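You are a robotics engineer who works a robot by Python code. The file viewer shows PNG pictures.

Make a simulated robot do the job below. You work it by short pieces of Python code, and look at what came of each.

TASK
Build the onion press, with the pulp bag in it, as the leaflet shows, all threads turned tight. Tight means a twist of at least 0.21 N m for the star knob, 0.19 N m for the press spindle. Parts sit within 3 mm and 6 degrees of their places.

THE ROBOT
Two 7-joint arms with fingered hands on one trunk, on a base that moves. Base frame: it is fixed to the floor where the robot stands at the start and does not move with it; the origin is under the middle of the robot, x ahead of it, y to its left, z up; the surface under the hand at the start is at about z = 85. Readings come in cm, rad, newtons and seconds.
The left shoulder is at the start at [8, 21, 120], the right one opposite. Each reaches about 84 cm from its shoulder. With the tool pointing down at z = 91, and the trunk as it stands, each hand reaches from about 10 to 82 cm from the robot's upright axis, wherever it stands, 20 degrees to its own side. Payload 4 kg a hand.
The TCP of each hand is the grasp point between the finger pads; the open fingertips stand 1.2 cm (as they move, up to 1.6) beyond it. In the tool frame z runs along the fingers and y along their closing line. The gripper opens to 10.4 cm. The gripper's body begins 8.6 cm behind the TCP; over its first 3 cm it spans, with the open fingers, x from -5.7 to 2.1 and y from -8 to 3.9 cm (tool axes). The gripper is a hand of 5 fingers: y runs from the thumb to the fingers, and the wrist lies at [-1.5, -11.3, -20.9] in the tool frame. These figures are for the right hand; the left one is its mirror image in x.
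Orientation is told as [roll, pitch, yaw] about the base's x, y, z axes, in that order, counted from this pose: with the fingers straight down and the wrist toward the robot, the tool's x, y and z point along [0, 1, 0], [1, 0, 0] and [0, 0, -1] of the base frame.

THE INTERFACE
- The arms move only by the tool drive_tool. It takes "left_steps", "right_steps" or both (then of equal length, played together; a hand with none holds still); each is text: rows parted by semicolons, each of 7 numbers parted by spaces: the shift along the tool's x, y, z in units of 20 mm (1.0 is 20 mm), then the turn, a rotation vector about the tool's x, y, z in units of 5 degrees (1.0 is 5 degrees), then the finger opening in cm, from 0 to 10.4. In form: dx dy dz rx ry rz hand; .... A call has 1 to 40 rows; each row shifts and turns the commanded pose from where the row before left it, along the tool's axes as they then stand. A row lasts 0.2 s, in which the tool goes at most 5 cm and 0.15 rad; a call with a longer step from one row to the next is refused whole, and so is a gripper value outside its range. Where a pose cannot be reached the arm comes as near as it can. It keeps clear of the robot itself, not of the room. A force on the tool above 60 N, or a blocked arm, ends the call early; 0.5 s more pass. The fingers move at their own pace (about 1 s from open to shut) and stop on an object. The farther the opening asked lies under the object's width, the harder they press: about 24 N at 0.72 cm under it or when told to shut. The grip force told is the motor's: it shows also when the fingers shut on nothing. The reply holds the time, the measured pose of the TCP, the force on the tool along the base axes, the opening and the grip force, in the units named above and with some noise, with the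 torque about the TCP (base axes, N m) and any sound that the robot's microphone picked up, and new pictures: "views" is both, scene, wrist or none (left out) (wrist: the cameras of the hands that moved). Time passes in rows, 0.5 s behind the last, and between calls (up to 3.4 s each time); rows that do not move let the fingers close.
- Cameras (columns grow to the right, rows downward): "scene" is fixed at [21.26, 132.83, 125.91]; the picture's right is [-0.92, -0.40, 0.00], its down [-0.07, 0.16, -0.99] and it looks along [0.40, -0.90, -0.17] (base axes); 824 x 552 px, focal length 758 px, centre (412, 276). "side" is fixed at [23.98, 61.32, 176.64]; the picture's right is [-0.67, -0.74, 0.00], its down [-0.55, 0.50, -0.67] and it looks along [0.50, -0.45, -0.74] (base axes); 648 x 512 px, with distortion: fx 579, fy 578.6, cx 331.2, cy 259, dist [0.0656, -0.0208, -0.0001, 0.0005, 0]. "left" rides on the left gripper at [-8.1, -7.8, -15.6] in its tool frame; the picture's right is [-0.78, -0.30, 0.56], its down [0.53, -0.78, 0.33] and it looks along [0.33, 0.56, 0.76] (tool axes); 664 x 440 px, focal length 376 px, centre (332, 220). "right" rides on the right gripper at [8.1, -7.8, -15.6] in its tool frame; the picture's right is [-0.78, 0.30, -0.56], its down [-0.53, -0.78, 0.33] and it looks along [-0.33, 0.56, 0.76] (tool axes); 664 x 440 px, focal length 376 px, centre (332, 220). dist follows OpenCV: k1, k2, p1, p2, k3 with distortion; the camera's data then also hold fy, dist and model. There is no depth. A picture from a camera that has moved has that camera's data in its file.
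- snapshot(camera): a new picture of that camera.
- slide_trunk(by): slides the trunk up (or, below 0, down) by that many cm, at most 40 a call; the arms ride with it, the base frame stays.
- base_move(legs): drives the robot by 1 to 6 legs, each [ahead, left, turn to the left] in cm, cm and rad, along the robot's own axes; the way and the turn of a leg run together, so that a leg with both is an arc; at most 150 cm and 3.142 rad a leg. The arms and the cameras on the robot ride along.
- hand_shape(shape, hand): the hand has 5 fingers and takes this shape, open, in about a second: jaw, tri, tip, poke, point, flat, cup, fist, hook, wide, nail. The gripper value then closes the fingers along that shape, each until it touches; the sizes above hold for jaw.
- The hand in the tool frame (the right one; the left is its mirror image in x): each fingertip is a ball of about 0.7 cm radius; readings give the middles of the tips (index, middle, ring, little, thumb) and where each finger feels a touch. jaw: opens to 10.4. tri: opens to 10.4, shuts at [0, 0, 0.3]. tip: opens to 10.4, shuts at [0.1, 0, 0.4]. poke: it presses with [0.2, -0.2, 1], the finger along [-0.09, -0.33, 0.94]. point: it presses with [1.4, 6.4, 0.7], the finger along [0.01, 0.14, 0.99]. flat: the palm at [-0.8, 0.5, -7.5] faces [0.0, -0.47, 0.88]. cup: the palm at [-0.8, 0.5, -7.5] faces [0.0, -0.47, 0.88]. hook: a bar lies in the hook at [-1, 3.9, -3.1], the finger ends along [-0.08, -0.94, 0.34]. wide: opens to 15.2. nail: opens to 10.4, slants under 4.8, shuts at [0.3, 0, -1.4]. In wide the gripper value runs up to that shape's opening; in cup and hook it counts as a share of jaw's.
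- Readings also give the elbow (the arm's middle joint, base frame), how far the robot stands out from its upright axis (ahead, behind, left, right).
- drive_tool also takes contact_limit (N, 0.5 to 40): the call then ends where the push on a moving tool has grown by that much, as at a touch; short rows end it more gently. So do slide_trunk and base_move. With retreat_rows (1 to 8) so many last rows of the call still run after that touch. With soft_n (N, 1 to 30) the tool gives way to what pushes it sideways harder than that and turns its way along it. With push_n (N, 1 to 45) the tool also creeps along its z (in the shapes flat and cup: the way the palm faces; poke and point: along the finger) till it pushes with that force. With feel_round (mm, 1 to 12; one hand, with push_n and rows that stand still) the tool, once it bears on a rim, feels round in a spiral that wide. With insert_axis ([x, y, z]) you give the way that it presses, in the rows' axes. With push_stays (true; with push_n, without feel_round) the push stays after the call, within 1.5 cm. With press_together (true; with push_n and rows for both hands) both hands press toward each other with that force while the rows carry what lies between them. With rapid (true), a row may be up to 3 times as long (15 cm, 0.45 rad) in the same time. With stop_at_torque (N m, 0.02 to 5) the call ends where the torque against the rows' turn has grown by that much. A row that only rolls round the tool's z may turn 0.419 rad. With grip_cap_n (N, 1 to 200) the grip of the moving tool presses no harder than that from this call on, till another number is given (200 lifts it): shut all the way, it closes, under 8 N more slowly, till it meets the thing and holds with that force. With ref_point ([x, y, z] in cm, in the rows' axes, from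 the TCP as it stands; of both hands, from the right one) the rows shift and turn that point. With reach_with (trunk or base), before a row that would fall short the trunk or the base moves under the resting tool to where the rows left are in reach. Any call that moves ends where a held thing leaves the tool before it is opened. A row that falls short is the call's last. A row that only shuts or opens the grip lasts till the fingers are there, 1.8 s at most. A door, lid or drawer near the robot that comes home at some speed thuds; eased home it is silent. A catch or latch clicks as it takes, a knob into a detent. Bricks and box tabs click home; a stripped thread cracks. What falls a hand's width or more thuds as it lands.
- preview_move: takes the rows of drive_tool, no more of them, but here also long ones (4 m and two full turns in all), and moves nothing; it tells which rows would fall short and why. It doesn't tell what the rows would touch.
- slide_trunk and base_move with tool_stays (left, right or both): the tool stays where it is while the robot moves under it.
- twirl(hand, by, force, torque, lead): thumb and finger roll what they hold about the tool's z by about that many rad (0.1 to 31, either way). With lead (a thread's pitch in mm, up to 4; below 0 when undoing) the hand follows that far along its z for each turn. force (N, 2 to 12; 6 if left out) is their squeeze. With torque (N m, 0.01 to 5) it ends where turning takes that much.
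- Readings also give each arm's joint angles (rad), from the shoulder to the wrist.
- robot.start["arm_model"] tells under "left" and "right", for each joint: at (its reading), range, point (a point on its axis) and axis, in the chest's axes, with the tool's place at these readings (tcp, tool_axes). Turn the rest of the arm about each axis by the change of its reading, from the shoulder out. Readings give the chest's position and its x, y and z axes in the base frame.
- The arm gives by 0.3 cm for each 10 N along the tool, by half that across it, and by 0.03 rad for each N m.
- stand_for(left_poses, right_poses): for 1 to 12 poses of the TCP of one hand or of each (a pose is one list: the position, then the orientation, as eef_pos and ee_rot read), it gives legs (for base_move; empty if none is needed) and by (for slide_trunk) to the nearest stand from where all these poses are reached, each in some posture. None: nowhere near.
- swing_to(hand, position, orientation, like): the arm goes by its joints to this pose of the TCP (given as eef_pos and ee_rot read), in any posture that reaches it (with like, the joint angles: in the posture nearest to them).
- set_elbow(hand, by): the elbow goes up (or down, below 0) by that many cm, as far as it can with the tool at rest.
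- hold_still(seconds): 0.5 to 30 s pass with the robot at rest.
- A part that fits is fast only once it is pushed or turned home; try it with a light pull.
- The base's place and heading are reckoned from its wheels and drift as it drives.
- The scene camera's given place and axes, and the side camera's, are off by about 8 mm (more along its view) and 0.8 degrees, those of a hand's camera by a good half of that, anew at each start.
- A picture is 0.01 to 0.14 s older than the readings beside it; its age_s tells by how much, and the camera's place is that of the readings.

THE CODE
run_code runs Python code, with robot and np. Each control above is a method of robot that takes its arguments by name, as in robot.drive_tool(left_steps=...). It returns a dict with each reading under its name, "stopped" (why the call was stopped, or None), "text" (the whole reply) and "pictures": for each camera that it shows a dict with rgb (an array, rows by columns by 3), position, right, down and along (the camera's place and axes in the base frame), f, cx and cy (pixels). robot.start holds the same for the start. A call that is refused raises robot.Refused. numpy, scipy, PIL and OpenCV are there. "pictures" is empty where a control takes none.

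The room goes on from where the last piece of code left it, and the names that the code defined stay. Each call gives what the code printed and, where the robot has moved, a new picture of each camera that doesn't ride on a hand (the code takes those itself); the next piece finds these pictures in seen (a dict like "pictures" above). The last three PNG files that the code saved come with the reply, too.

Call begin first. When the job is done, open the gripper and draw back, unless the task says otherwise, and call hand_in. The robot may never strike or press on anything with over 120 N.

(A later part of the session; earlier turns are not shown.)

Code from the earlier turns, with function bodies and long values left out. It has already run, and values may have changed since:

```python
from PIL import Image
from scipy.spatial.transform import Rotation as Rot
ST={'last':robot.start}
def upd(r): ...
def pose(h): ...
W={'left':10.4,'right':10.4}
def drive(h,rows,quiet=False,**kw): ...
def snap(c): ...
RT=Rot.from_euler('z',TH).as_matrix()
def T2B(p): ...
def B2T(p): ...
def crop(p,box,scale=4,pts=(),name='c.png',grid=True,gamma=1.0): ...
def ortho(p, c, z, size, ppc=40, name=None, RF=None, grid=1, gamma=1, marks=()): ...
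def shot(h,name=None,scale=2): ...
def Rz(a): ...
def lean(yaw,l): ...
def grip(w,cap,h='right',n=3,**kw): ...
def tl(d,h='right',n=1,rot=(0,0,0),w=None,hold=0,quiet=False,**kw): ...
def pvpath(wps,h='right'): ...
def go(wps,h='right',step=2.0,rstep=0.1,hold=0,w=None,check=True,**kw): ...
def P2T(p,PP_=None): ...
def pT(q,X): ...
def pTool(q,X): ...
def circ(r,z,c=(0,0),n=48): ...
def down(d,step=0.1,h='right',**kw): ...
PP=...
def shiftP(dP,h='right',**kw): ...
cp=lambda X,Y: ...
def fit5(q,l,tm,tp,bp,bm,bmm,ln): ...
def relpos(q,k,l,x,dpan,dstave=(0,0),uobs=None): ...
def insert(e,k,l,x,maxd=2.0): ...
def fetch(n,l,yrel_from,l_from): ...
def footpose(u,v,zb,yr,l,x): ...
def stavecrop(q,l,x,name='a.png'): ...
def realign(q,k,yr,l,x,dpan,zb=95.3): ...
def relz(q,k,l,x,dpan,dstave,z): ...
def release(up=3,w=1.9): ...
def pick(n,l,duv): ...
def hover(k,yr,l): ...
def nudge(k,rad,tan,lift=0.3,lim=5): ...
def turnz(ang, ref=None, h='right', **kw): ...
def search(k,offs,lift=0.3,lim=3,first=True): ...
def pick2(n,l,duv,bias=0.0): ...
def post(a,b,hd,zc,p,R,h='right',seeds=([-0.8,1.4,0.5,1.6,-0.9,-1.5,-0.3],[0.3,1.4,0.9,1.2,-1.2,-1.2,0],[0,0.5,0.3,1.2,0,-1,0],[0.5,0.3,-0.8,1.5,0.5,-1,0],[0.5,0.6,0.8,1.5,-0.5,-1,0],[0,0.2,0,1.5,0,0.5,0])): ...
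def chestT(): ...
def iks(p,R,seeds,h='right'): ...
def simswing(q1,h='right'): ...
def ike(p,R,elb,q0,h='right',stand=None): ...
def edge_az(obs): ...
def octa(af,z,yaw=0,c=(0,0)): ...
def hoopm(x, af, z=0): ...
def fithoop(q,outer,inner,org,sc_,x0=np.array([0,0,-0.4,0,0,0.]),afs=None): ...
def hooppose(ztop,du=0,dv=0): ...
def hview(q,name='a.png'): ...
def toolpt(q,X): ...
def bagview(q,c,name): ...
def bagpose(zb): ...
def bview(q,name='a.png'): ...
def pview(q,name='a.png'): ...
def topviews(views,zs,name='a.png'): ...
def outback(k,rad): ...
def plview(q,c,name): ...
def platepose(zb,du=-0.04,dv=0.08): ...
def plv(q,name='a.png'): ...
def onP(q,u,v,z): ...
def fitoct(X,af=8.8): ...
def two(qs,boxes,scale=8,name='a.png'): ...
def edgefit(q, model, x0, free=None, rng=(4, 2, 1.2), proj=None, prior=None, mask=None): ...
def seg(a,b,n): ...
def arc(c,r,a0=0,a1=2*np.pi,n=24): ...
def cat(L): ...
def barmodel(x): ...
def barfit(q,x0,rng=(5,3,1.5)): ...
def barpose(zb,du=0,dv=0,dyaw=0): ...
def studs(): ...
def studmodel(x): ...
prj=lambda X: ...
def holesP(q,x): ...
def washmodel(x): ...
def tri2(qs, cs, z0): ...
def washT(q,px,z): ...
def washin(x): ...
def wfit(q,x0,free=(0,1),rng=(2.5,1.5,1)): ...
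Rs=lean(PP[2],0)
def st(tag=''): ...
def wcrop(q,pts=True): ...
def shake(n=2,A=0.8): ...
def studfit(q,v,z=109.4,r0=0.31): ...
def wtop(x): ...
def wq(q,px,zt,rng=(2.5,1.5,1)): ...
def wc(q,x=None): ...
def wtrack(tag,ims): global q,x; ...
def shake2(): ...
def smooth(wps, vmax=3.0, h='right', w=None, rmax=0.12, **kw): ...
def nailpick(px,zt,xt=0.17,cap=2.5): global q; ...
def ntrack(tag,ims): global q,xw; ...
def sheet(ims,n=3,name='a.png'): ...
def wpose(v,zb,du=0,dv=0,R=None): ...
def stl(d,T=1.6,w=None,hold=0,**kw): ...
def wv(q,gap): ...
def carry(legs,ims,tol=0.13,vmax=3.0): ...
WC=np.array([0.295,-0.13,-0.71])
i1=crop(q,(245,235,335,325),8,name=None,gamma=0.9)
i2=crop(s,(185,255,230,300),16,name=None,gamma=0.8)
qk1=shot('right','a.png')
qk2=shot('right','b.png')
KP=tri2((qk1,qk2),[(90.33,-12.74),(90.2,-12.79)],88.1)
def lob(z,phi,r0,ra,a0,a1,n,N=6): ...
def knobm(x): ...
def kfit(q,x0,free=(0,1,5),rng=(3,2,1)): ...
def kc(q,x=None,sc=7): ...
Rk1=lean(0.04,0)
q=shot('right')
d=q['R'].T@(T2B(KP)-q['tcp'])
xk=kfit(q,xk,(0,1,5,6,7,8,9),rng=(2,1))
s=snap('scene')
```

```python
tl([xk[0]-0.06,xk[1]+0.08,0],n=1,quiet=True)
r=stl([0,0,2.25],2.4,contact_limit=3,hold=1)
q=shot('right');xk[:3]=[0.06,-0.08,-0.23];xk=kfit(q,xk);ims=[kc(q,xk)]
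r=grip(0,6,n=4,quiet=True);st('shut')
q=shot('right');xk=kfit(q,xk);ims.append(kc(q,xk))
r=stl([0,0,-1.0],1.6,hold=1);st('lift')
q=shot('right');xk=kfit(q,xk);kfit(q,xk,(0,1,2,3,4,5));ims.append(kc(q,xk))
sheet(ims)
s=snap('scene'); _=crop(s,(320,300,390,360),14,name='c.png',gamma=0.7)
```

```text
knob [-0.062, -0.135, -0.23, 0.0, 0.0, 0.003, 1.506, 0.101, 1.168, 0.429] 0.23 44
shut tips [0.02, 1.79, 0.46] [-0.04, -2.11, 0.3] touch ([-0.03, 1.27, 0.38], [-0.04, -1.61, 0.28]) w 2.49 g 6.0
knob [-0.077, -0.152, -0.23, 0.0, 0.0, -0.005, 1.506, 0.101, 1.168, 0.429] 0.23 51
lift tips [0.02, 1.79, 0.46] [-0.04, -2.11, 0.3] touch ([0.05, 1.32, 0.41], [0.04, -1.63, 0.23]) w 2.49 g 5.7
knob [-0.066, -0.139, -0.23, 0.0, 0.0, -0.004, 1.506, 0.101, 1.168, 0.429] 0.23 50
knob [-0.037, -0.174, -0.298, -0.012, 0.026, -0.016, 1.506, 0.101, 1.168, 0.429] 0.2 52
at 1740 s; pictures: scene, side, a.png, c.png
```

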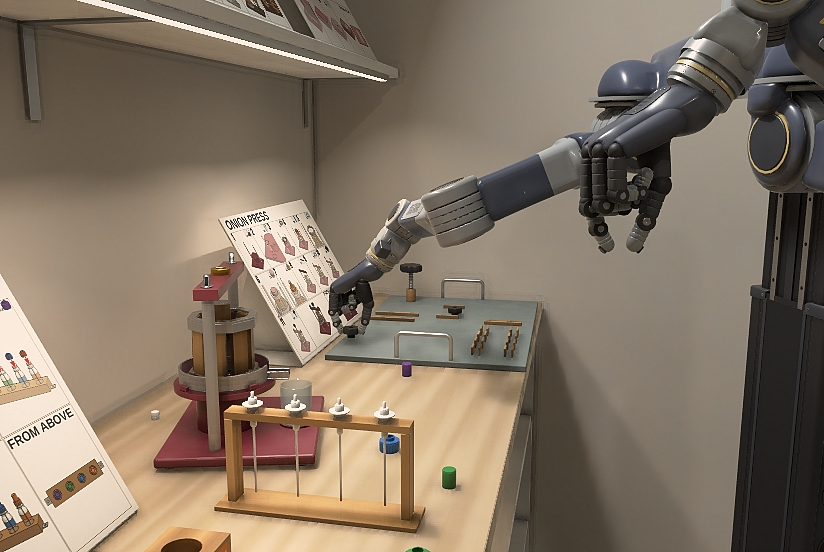

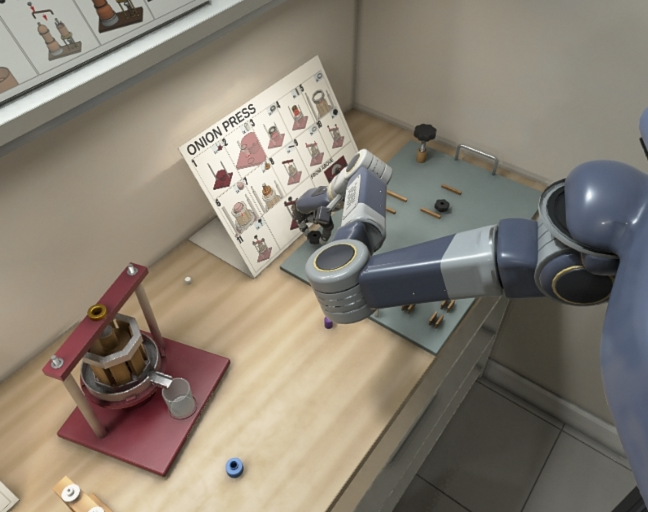

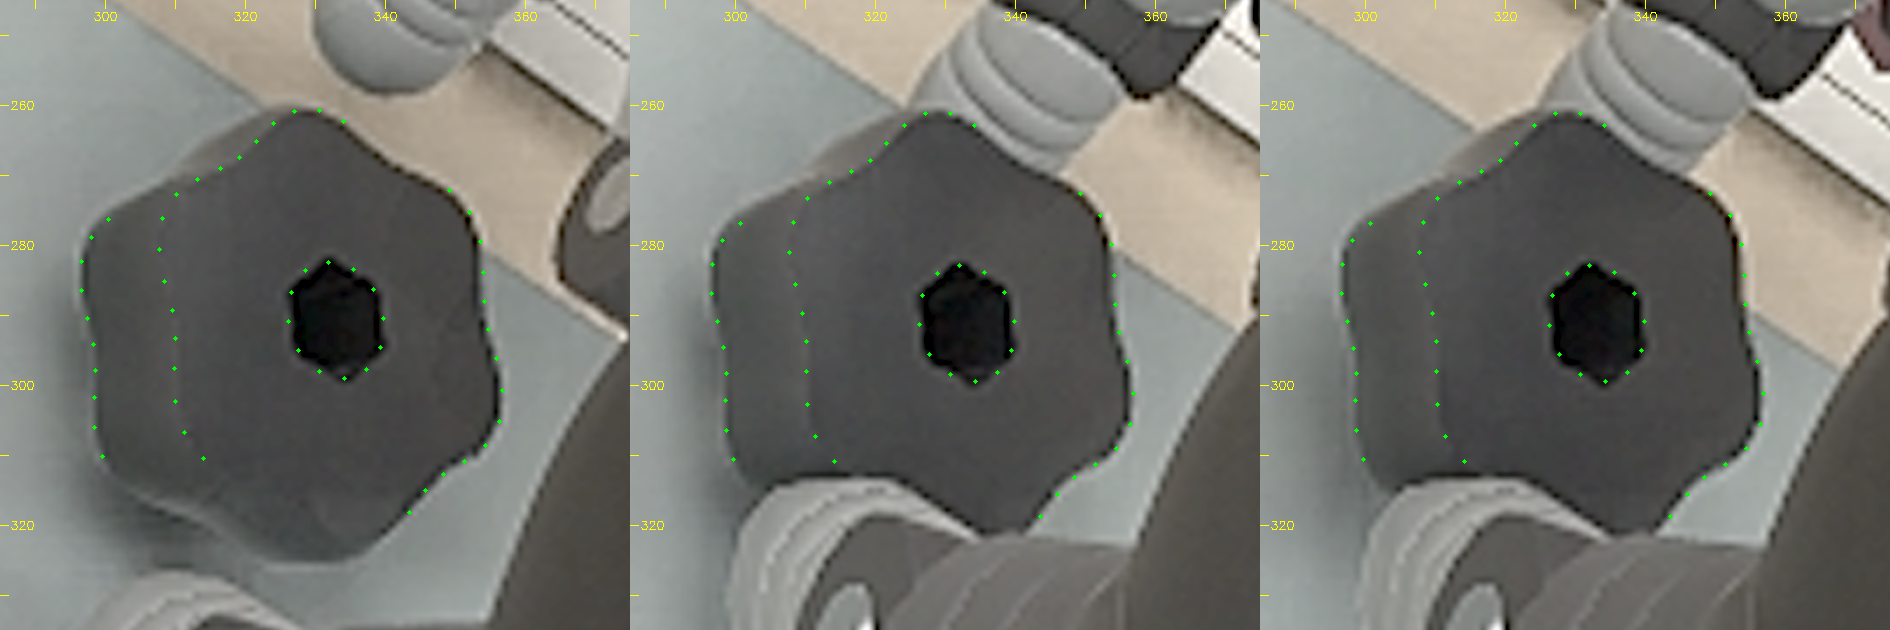

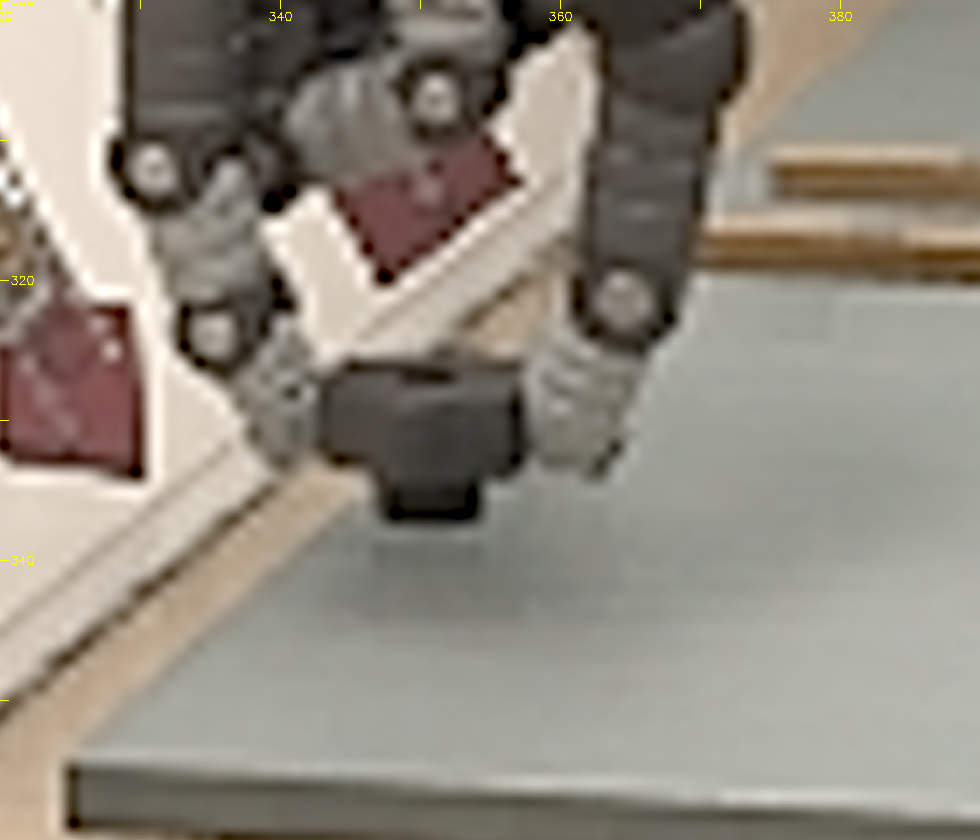

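```python
xk[:3]=[-0.04,-0.16,-0.28];xk=kfit(q,xk)
KH=1.95
def kpose(v,zb,du=0,dv=0,R=None):
    R=Rs if R is None else R
    return P2T([du,v+dv,zb])-R@(xk[:3]+[0,0,KH]),R
def kcarry(legs,vmax=4.5):
    global xk,q
    for lg in legs:
        r=smooth(lg,vmax=vmax,rmax=0.2);q=shot('right');st('leg');xk=kfit(q,xk)
        if r['stopped'] or ST['last'].get('right_touch') is None: print('LOST');return False
    return True
legs=[[([88,-12,96],None),([86,6,100],lean(0.15,0))],[([88,14,110],None),kpose(-8.84,110.3,-2,-5)],[kpose(-8.84,109.9,0,-2.8)]]
pvpath([l[-1] for l in legs],'right')
ok=kcarry(legs)
upd(robot.hold_still(seconds=0.5));q=shot('right');xs,ds=studfit(q,-8.84);kfit(q,xk,(0,1,2,3,4,5))
_=crop(q,(245,235,375,335),10,np.vstack([pTool(q,knobm(xk)[0]),pT(q,P2T(circ(0.31,109.4,xs[:2],12)))]),name='a.png',gamma=0.7)
s=snap('scene'); _=crop(s,(200,215,280,275),14,name='c.png',gamma=0.8)
```

```text
knob [-0.042, -0.166, -0.28, 0.0, 0.0, -0.006, 1.506, 0.101, 1.168, 0.429] 0.23 50
every row is in reach
leg tips [0.05, 1.8, 0.51] [-0.06, -1.99, 0.27] touch ([-0.01, 1.43, 0.46], [-0.13, -1.51, 0.33]) w 2.14 g 5.6
knob [-0.053, -0.098, -0.28, 0.0, 0.0, -0.013, 1.506, 0.101, 1.168, 0.429] 0.27 46
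leg tips [-0.03, 1.78, 0.55] [-0.02, -2.06, 0.24] touch ([0.01, 1.37, 0.33], [0.02, -1.49, 0.26]) w 2.17 g 5.7
knob [-0.023, -0.129, -0.28, 0.0, 0.0, -0.006, 1.506, 0.101, 1.168, 0.429] 0.36 48
leg tips [-0.03, 1.78, 0.55] [-0.02, -2.06, 0.24] touch ([0.03, 1.36, 0.44], [0.07, -1.55, 0.35]) w 2.17 g 6.0
knob [-0.035, -0.104, -0.28, 0.0, 0.0, 0.001, 1.506, 0.101, 1.168, 0.429] 0.29 50
stud [ -0.05  -8.79 109.4    0.31] 0.02 20 tool [ 2.72 -0.13  2.25]
knob [-0.018, -0.119, -0.313, 0.028, 0.014, 0.006, 1.506, 0.101, 1.168, 0.429] 0.2 50
at 1758 s; pictures: scene, side, a.png, c.png
```

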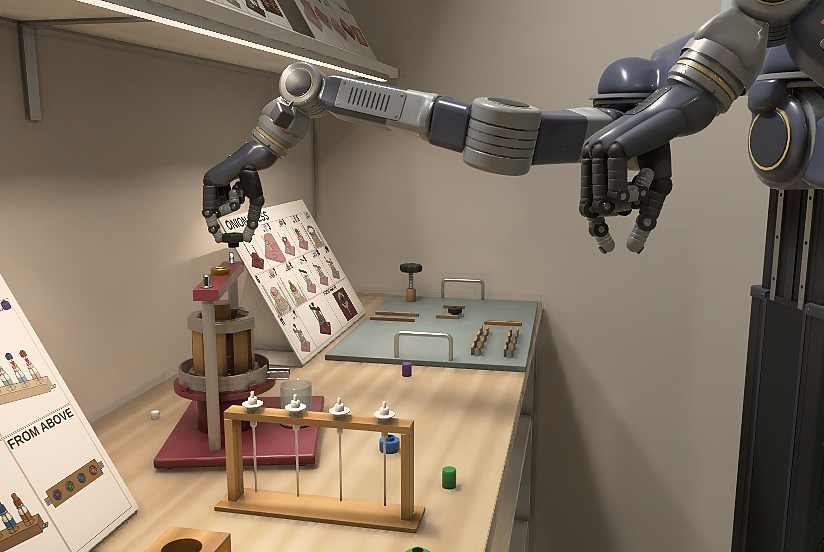

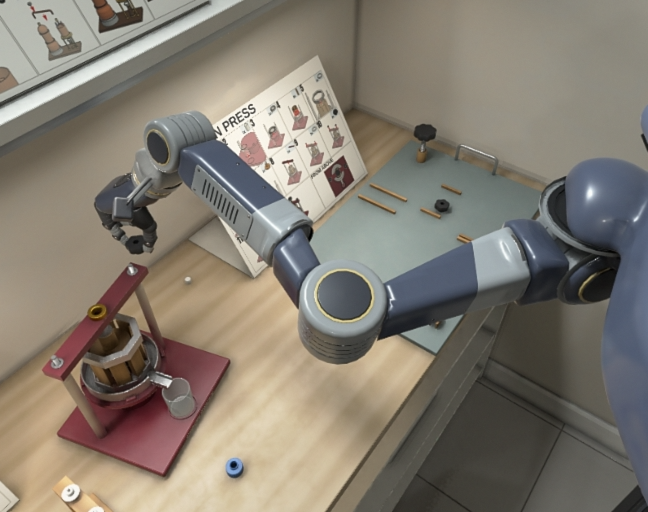

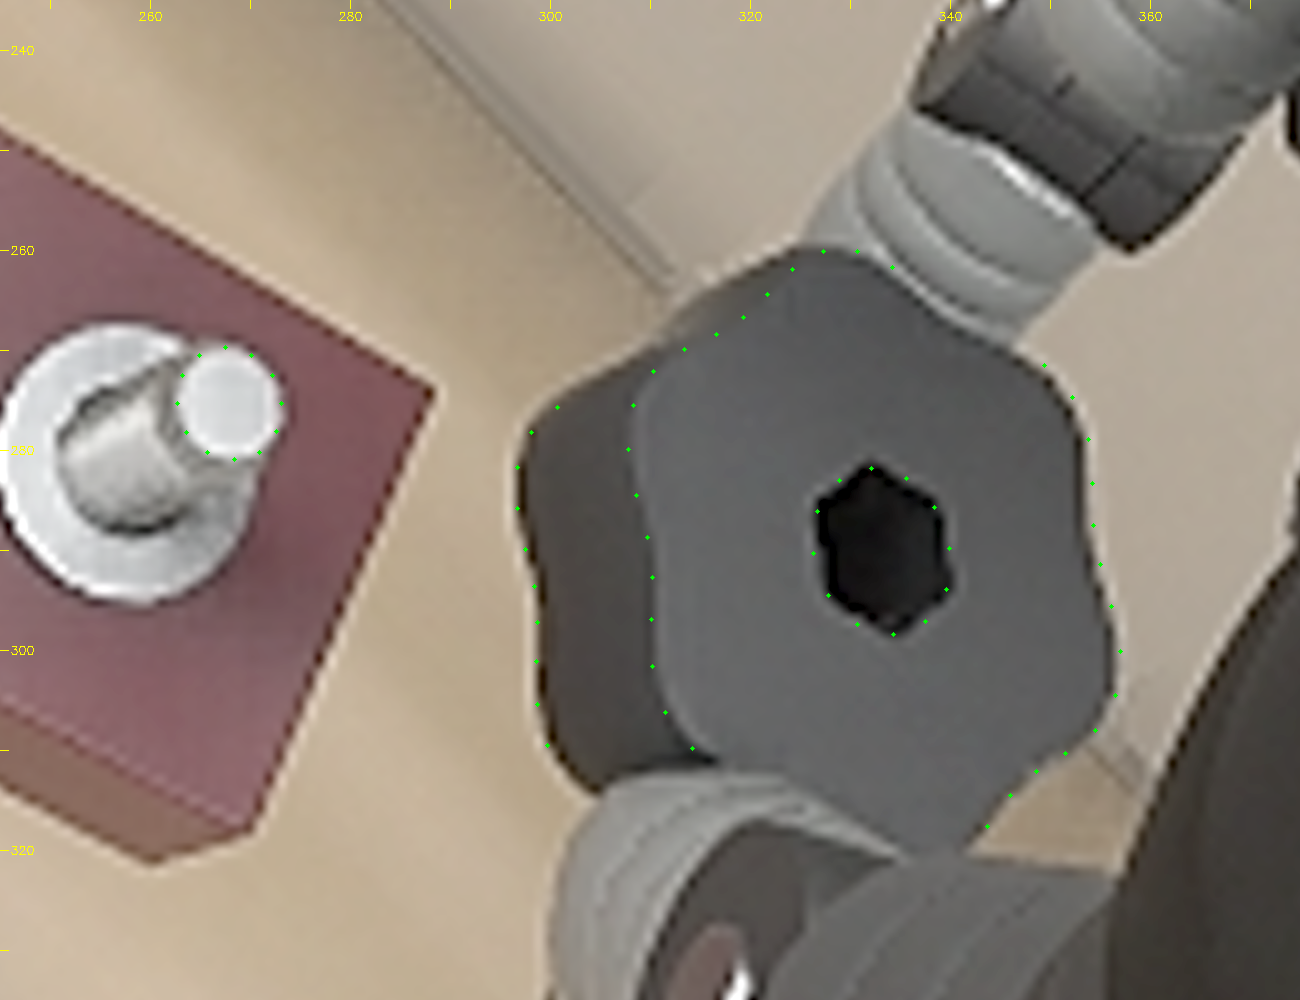

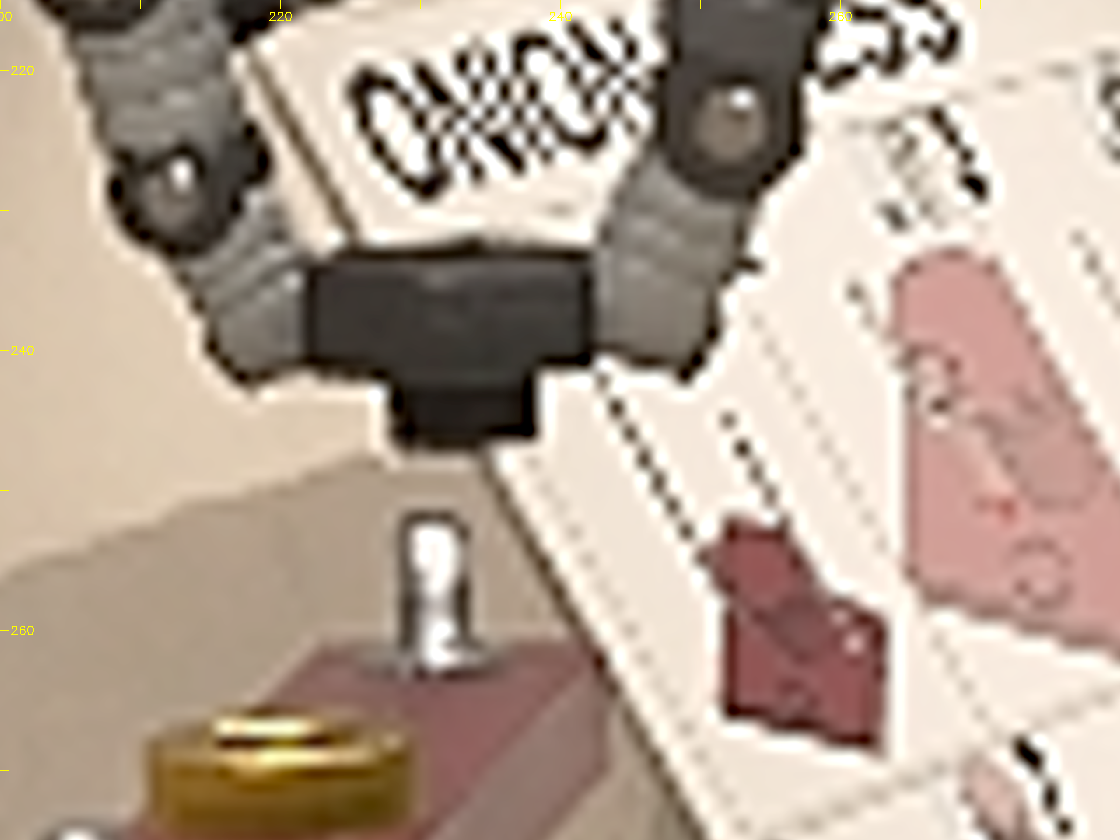

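```python
tl([0,0,0],n=3,rot=(-0.04,0,0),ref_point=[-0.03,-0.2,1.66],quiet=True)
p,R=pose('right')
stl(R.T@RT@Rz(PP[2])@[-0.08,2.8,-0.1],2.4,hold=1)
q=shot('right');kfit(q,xk,(0,1,2,3,4,5));xk=kfit(q,xk)
def savg(n=3):
    S=[snap('scene') for _ in range(n)];s=dict(S[0]);s['rgb']=np.mean([a['rgb'] for a in S],0).astype(np.uint8);return s
s=savg(); _=crop(s,(211,228,253,268),24,name='c.png',gamma=0.8)
_=crop(q,(265,245,375,335),10,np.vstack([pTool(q,knobm(xk)[0]),pT(q,P2T(circ(0.8,108.0,(0,-8.84),24)))]),name='a.png',gamma=0.7)
print(toolpt(q,[-0.03,-0.2,1.66]))
```

```text
knob [0.003, -0.206, -0.337, -0.0, 0.025, -0.028, 1.506, 0.101, 1.168, 0.429] 0.19 52
knob [-0.024, -0.179, -0.28, 0.0, 0.0, -0.026, 1.506, 0.101, 1.168, 0.429] 0.26 51
[ -0.12  -8.86 109.79]
at 1763 s; pictures: scene, side, c.png, a.png
```

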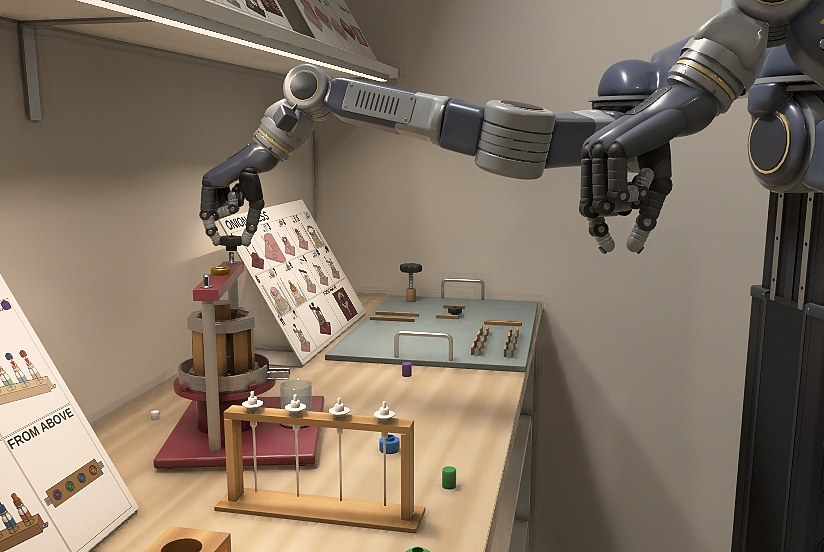

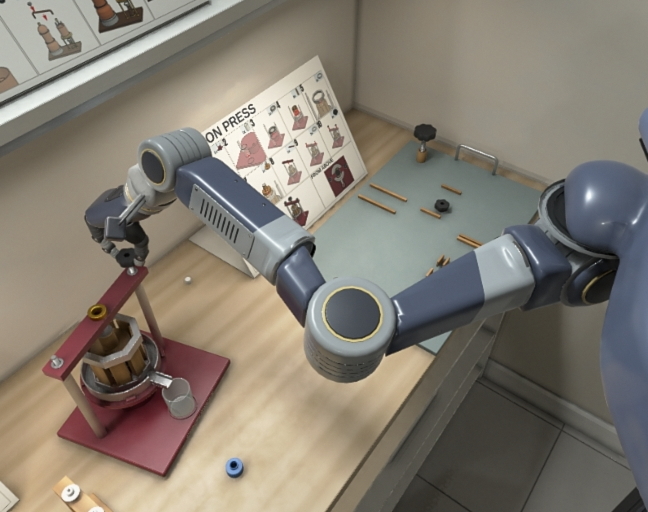

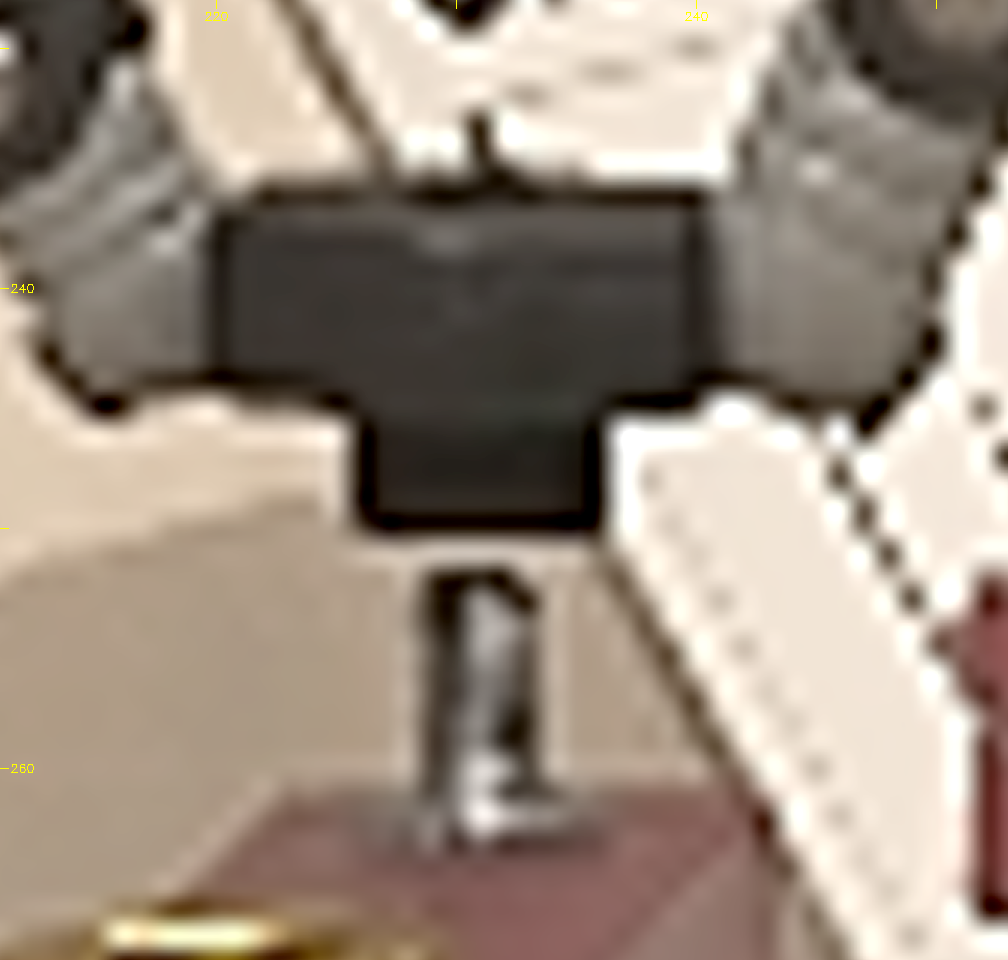

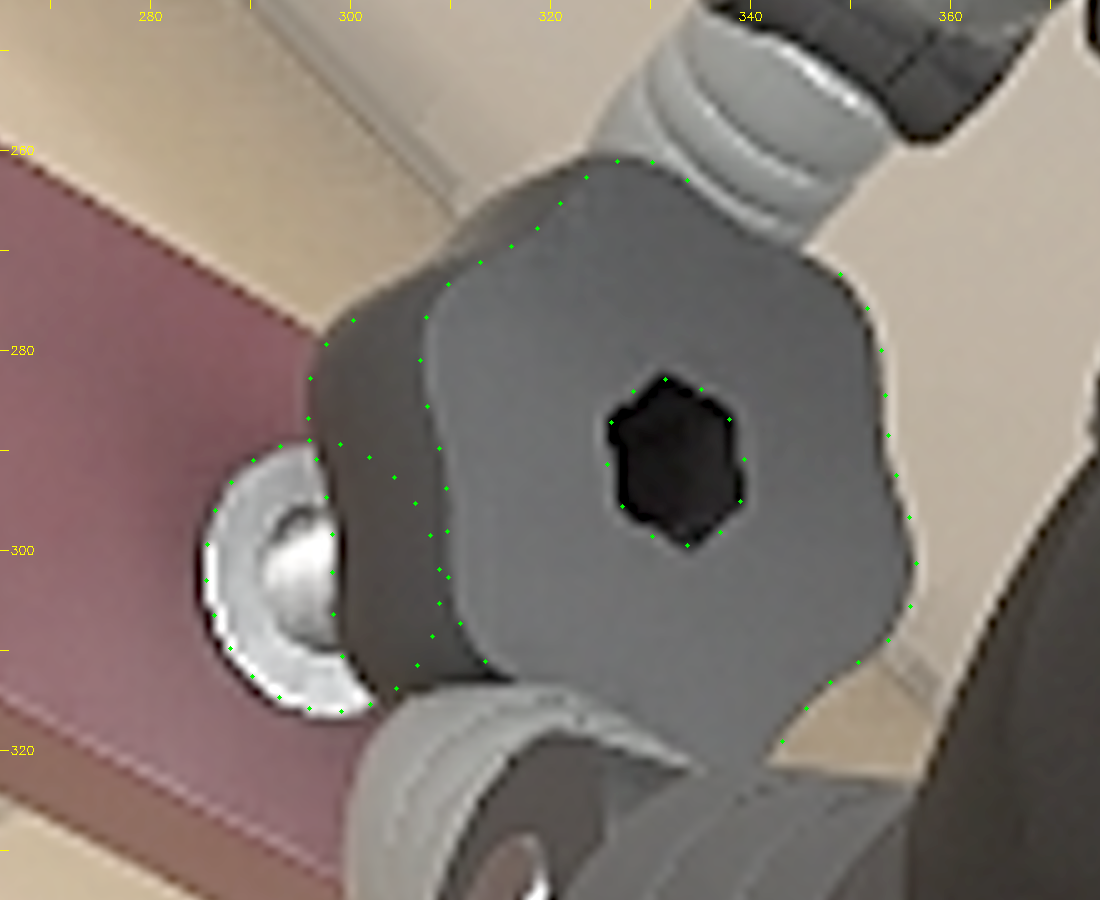

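```python
tl([0,0,0],n=2,rot=(0.02,0,0),ref_point=[-0.03,-0.2,1.66],quiet=True)
r=down(0.9,step=0.05,contact_limit=2.0)
q=shot('right');st();kfit(q,xk,(0,1,2,3,4,5));xk=kfit(q,xk);print(toolpt(q,[-0.03,-0.2,1.66]),ST['last']['right_mean force'])
s=savg(); _=crop(s,(211,228,253,268),24,name='c.png',gamma=0.8)
```

```text
right pos [ 89.25  44.33 110.64] rot [-0.001, -0.025, 0.489] F [-0.4, -0.6, 0.0] T [-0.01, 0.0, 0.01] w 2.32 g 6.7 stop None
   > right_touch: [[0.06, 1.3, 0.37], -, -, -, [0.06, -1.56, 0.27]]
   > right joints allow a turn about the tool's z of: [1.222, -1.222]
 tips [0.13, 1.85, 0.38] [0.14, -2.18, 0.32] touch ([0.09, 1.27, 0.38], [0.05, -1.52, 0.31]) w 2.32 g 5.8
knob [-0.003, -0.175, -0.232, -0.004, 0.004, 0.003, 1.506, 0.101, 1.168, 0.429] 0.2 53
knob [0.02, -0.196, -0.28, 0.0, 0.0, 0.01, 1.506, 0.101, 1.168, 0.429] 0.21 52
[  0.02  -8.79 108.93] [-0.01, -0.14, -0.32]
at 1768 s; pictures: scene, side, c.png
```

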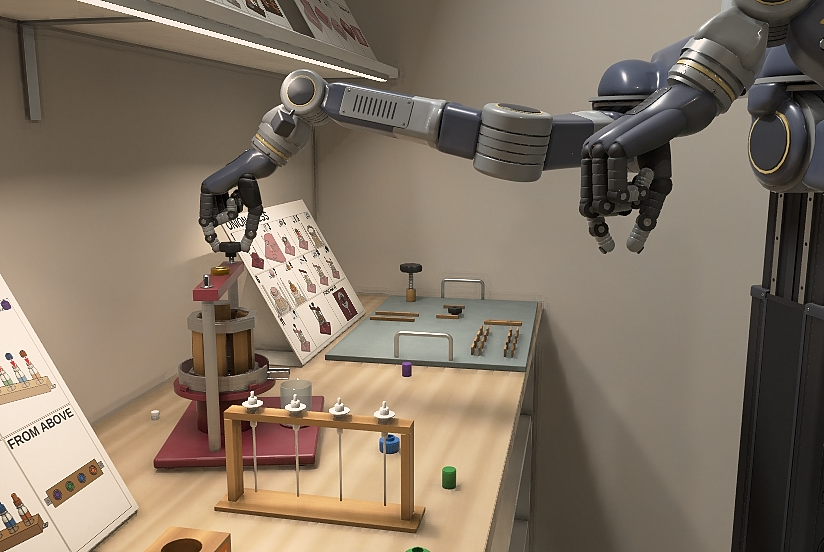

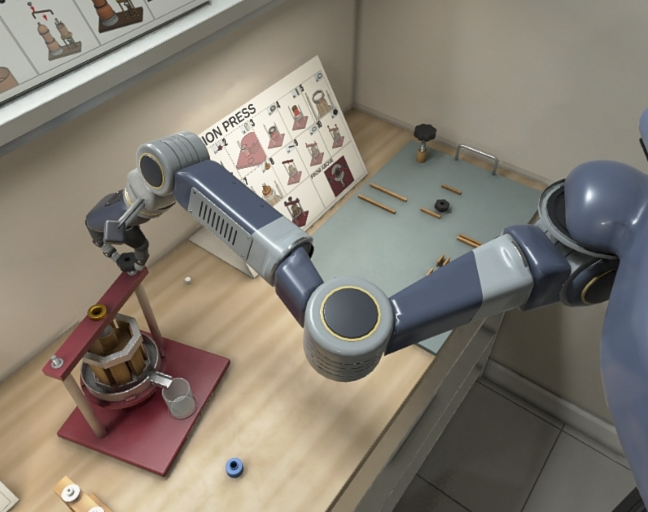

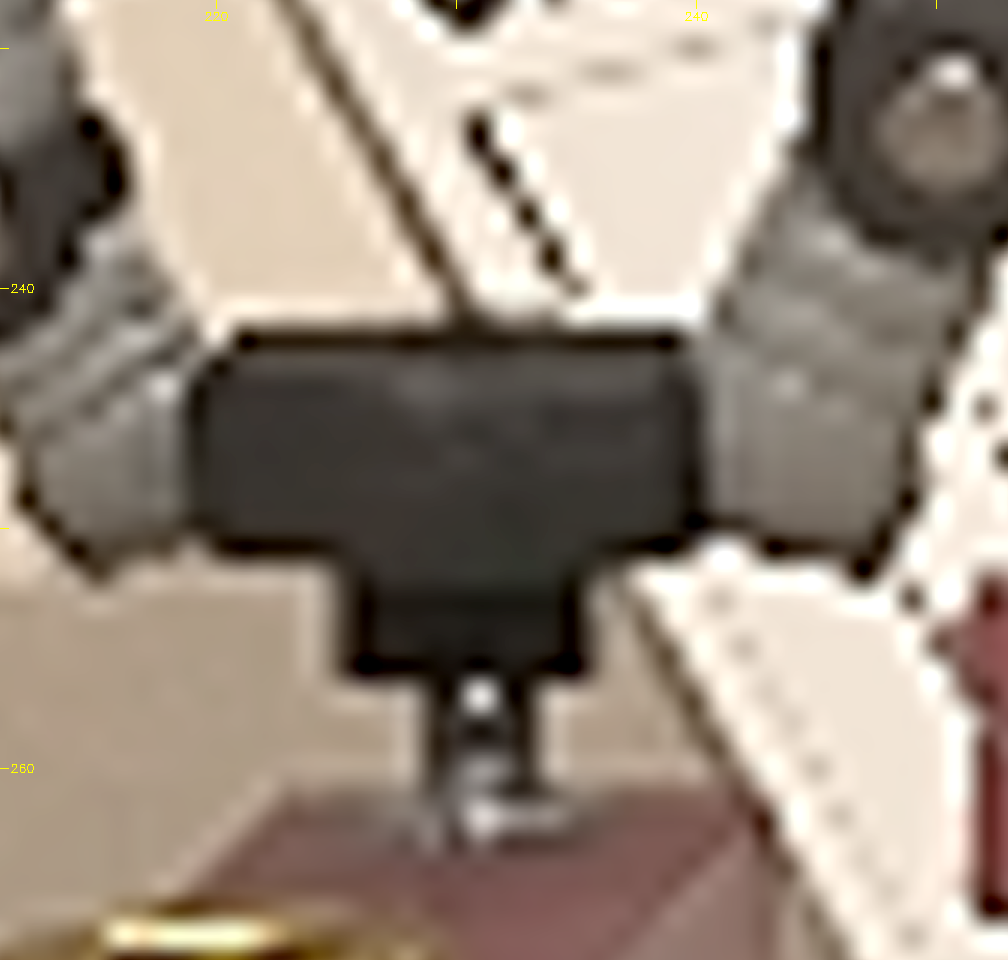

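```python
shiftP([-0.07,0,0],n=1,hold=1,quiet=True)
r=down(1.0,step=0.05,contact_limit=2.0)
q=shot('right');st();kfit(q,xk,(0,1,2,3,4,5));xk=kfit(q,xk);print(toolpt(q,[-0.03,-0.2,1.66]),ST['last']['right_mean force'])
s=savg(); _=crop(s,(211,228,253,268),24,name='c.png',gamma=0.8)
```

```text
right pos [ 89.2   44.24 110.31] rot [-0.003, -0.025, 0.489] F [0.4, 0.0, -0.8] T [-0.01, 0.01, 0.01] w 2.32 g 6.1 stop stopped in row 8 (right hand): the force on the tool changed by as much as was asked; the commanded pose now lies on the row's line, as far along as the tool got
   > right_touch: [[0.16, 1.38, 0.41], -, -, -, [0.07, -1.55, 0.33]]
   > right joints allow a turn about the tool's z of: [1.222, -1.222]
   > stopped in row 8 (right hand): the force on the tool changed by as much as was asked; the commanded pose now lies on the row's line, as far along as the tool got
 tips [0.13, 1.85, 0.38] [0.14, -2.18, 0.32] touch ([0.14, 1.37, 0.41], [0.09, -1.49, 0.26]) w 2.32 g 6.2
knob [0.051, -0.154, -0.33, 0.039, 0.007, 0.013, 1.506, 0.101, 1.168, 0.429] 0.26 49
knob [0.022, -0.143, -0.28, 0.0, 0.0, -0.008, 1.506, 0.101, 1.168, 0.429] 0.34 49
[ -0.07  -8.86 108.61] [0.37, -0.2, -1.02]
at 1771 s; pictures: scene, side, c.png
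```

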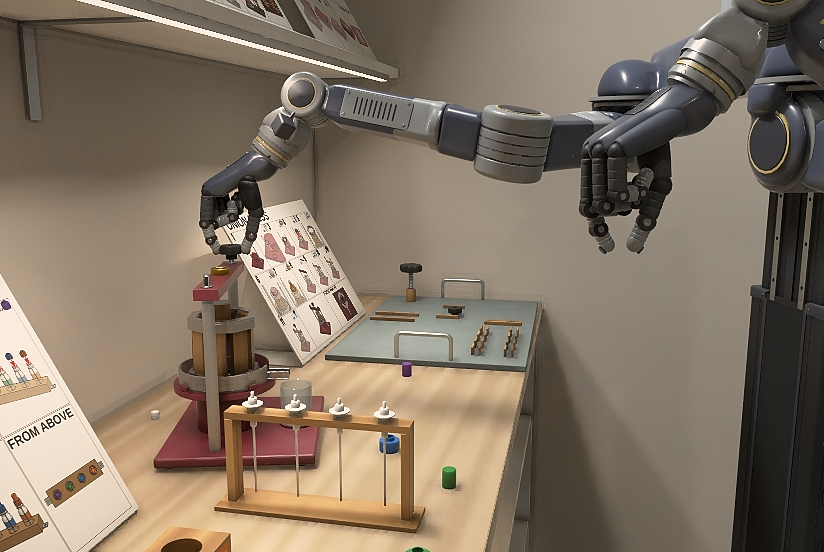

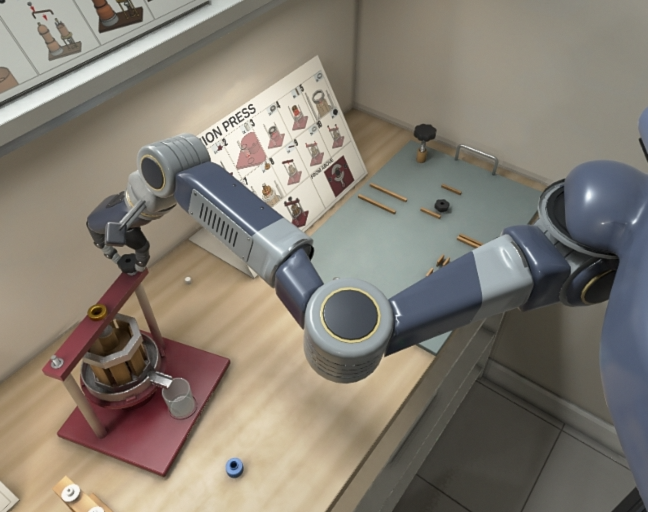

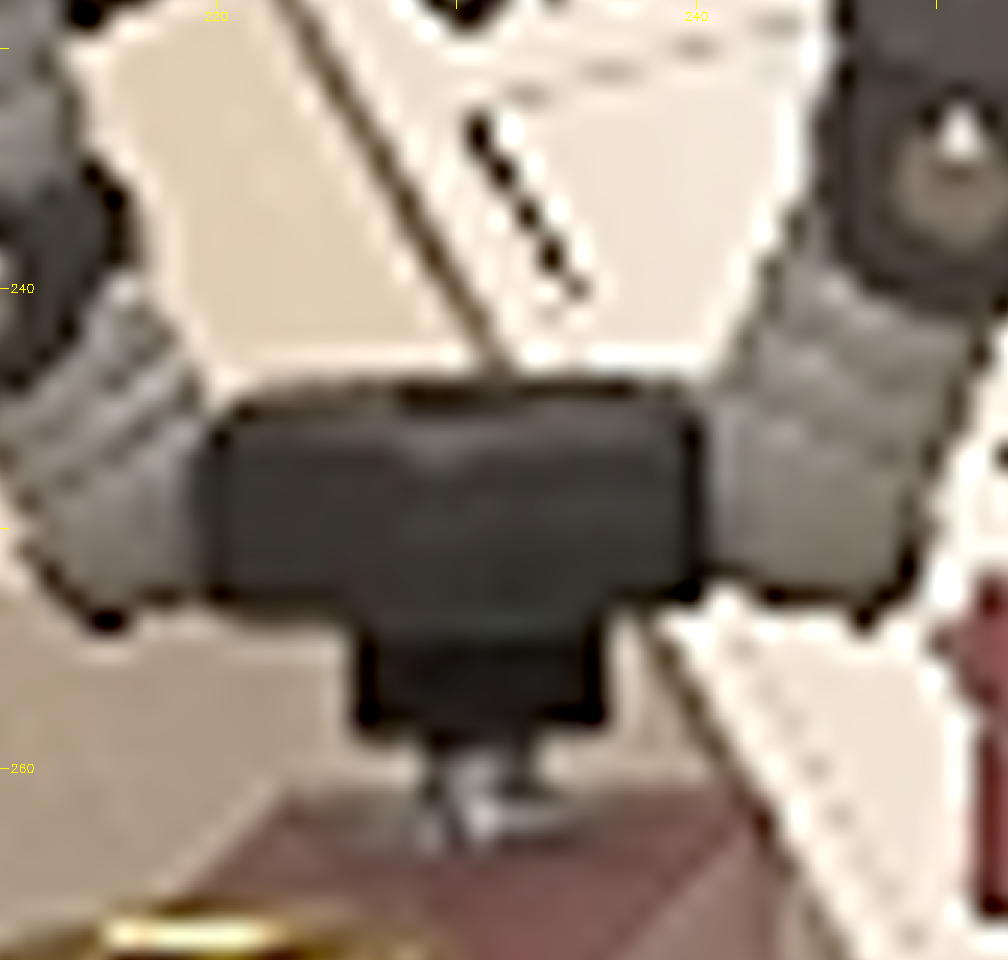

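```python
r=drive('right',[[0,0,0,0,0,0,w] for w in (2.8,3.3,3.7,3.7,3.7)],quiet=True)
tl([0,0,0],n=2,rot=(0.022,0,0),hold=2,quiet=True)
q=shot('right');st();x6=kfit(q,xk,(0,1,2,3,4,5));xk=kfit(q,xk);print(toolpt(q,xk[:3]),ST['last']['right_ee_rot'])
s=savg(); i2=crop(s,(211,228,253,268),18,name=None,gamma=0.8)
Image.fromarray(np.hstack([kc(q,xk,8),i2])).save('a.png')
```

```text
tips [0.05, 2.64, 0.37] [0.02, -2.57, 0.38] touch None w 3.83 g 0.0
knob [-0.007, -0.111, -0.283, -0.0, 0.016, -0.0, 1.506, 0.101, 1.168, 0.429] 0.19 50
knob [-0.006, -0.107, -0.28, 0.0, 0.0, 0.002, 1.506, 0.101, 1.168, 0.429] 0.24 49
[ -0.06  -8.8  110.56] [-0.002, 0.002, 0.49]
at 1774 s; pictures: scene, side, a.png
```

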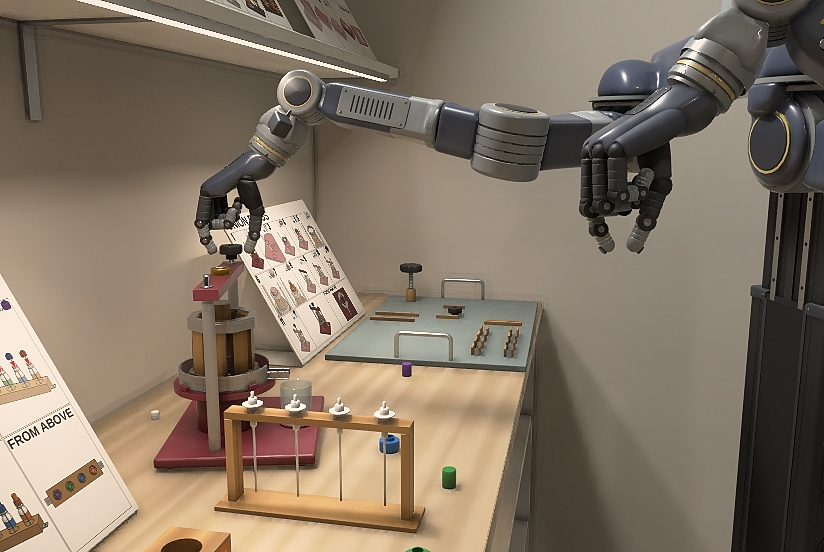

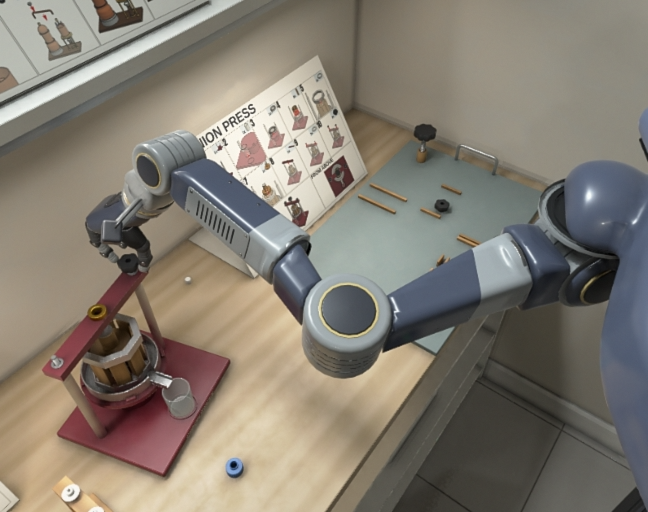

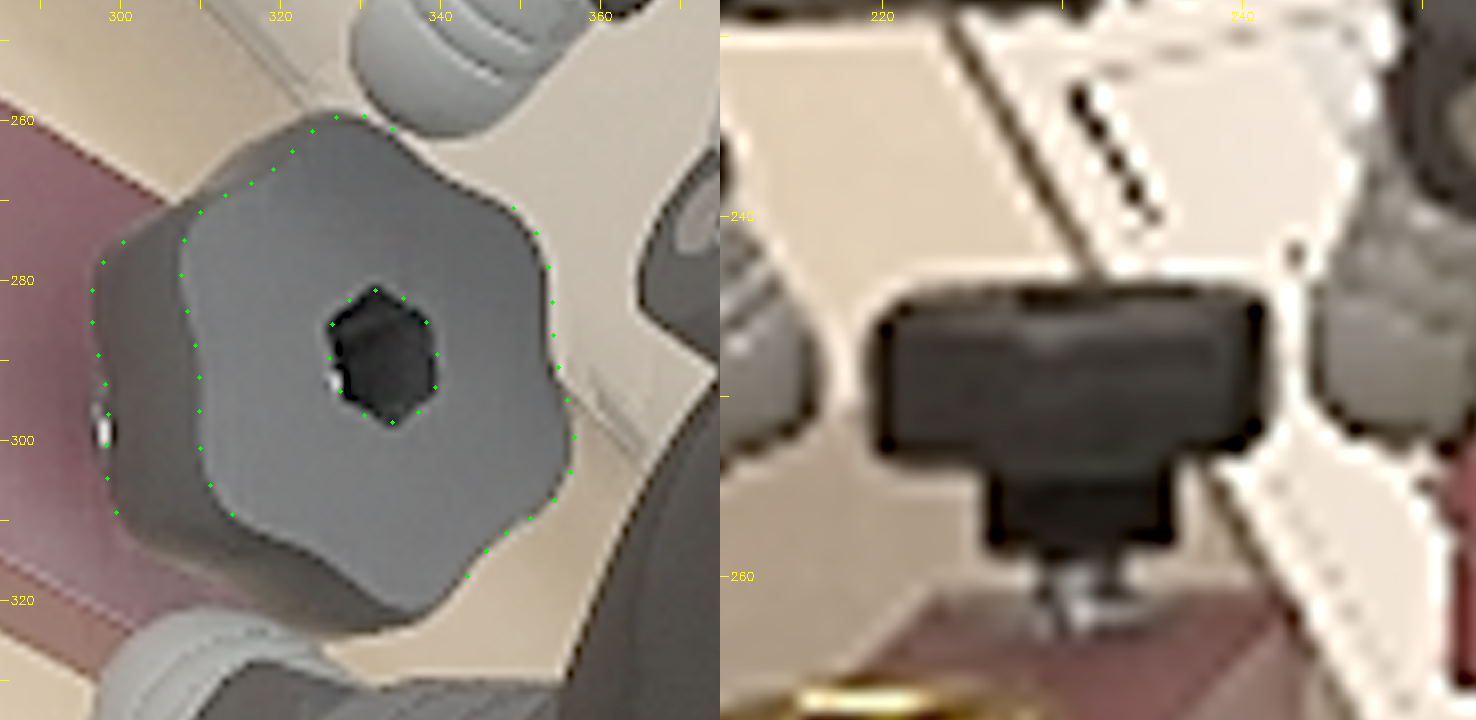

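```python
grip(3.4,200,n=1,quiet=True)
r=upd(robot.twirl(hand='right',by=6.28,force=6,torque=0.08,lead=1.25));W['right']=r['right_width']
print('\n'.join(l for l in r['text'].split('\n') if not l.startswith('left')))
q=shot('right')
s=savg(); i2=crop(s,(211,228,253,268),18,name=None,gamma=0.8)
Image.fromarray(np.hstack([kc(q,None,8),i2])).save('a.png')
```

```text
time_s: 1795.8
right_eef_pos: [89.19, 44.21, 110.27]
right_ee_rot: [-0.002, 0.002, 0.49]
right_contact_force: [-0.2, -0.4, 0.1]
right_mean force: [-0.01, -0.04, 0.15]
right_torque: [0.0, -0.01, 0.03]
right_width: 3.34
right_grip_force: 0.2
right_shape: tip
right_fingertips: [[0.42, 2.34, 0.41], [-0.84, -0.37, -5.15], [-2.35, -0.66, -5.83], [-3.61, -0.77, -6.52], [-0.42, -2.38, 0.37]]
right_joint angles: [-0.531, 1.578, 1.342, 1.007, -1.23, -1.161, -0.37]
right_elbow: [50.23, 35.21, 125.21]
trunk travel left (down, up): [-63.0, 21.0]
robot x, y, heading: [21.17, 19.42, 0.612]
stands out: [74.9, 27.0, 57.3, 29.7]
chest position: [21.18, 19.88, 125.46]
chest axes: [[0.8191, 0.5736, -0.0025], [-0.5736, 0.8191, -0.0012], [0.0013, 0.0024, 1.0]]
fingers rolled: 6.266
strokes: 9
at 1796 s; pictures: scene, side, a.png
```

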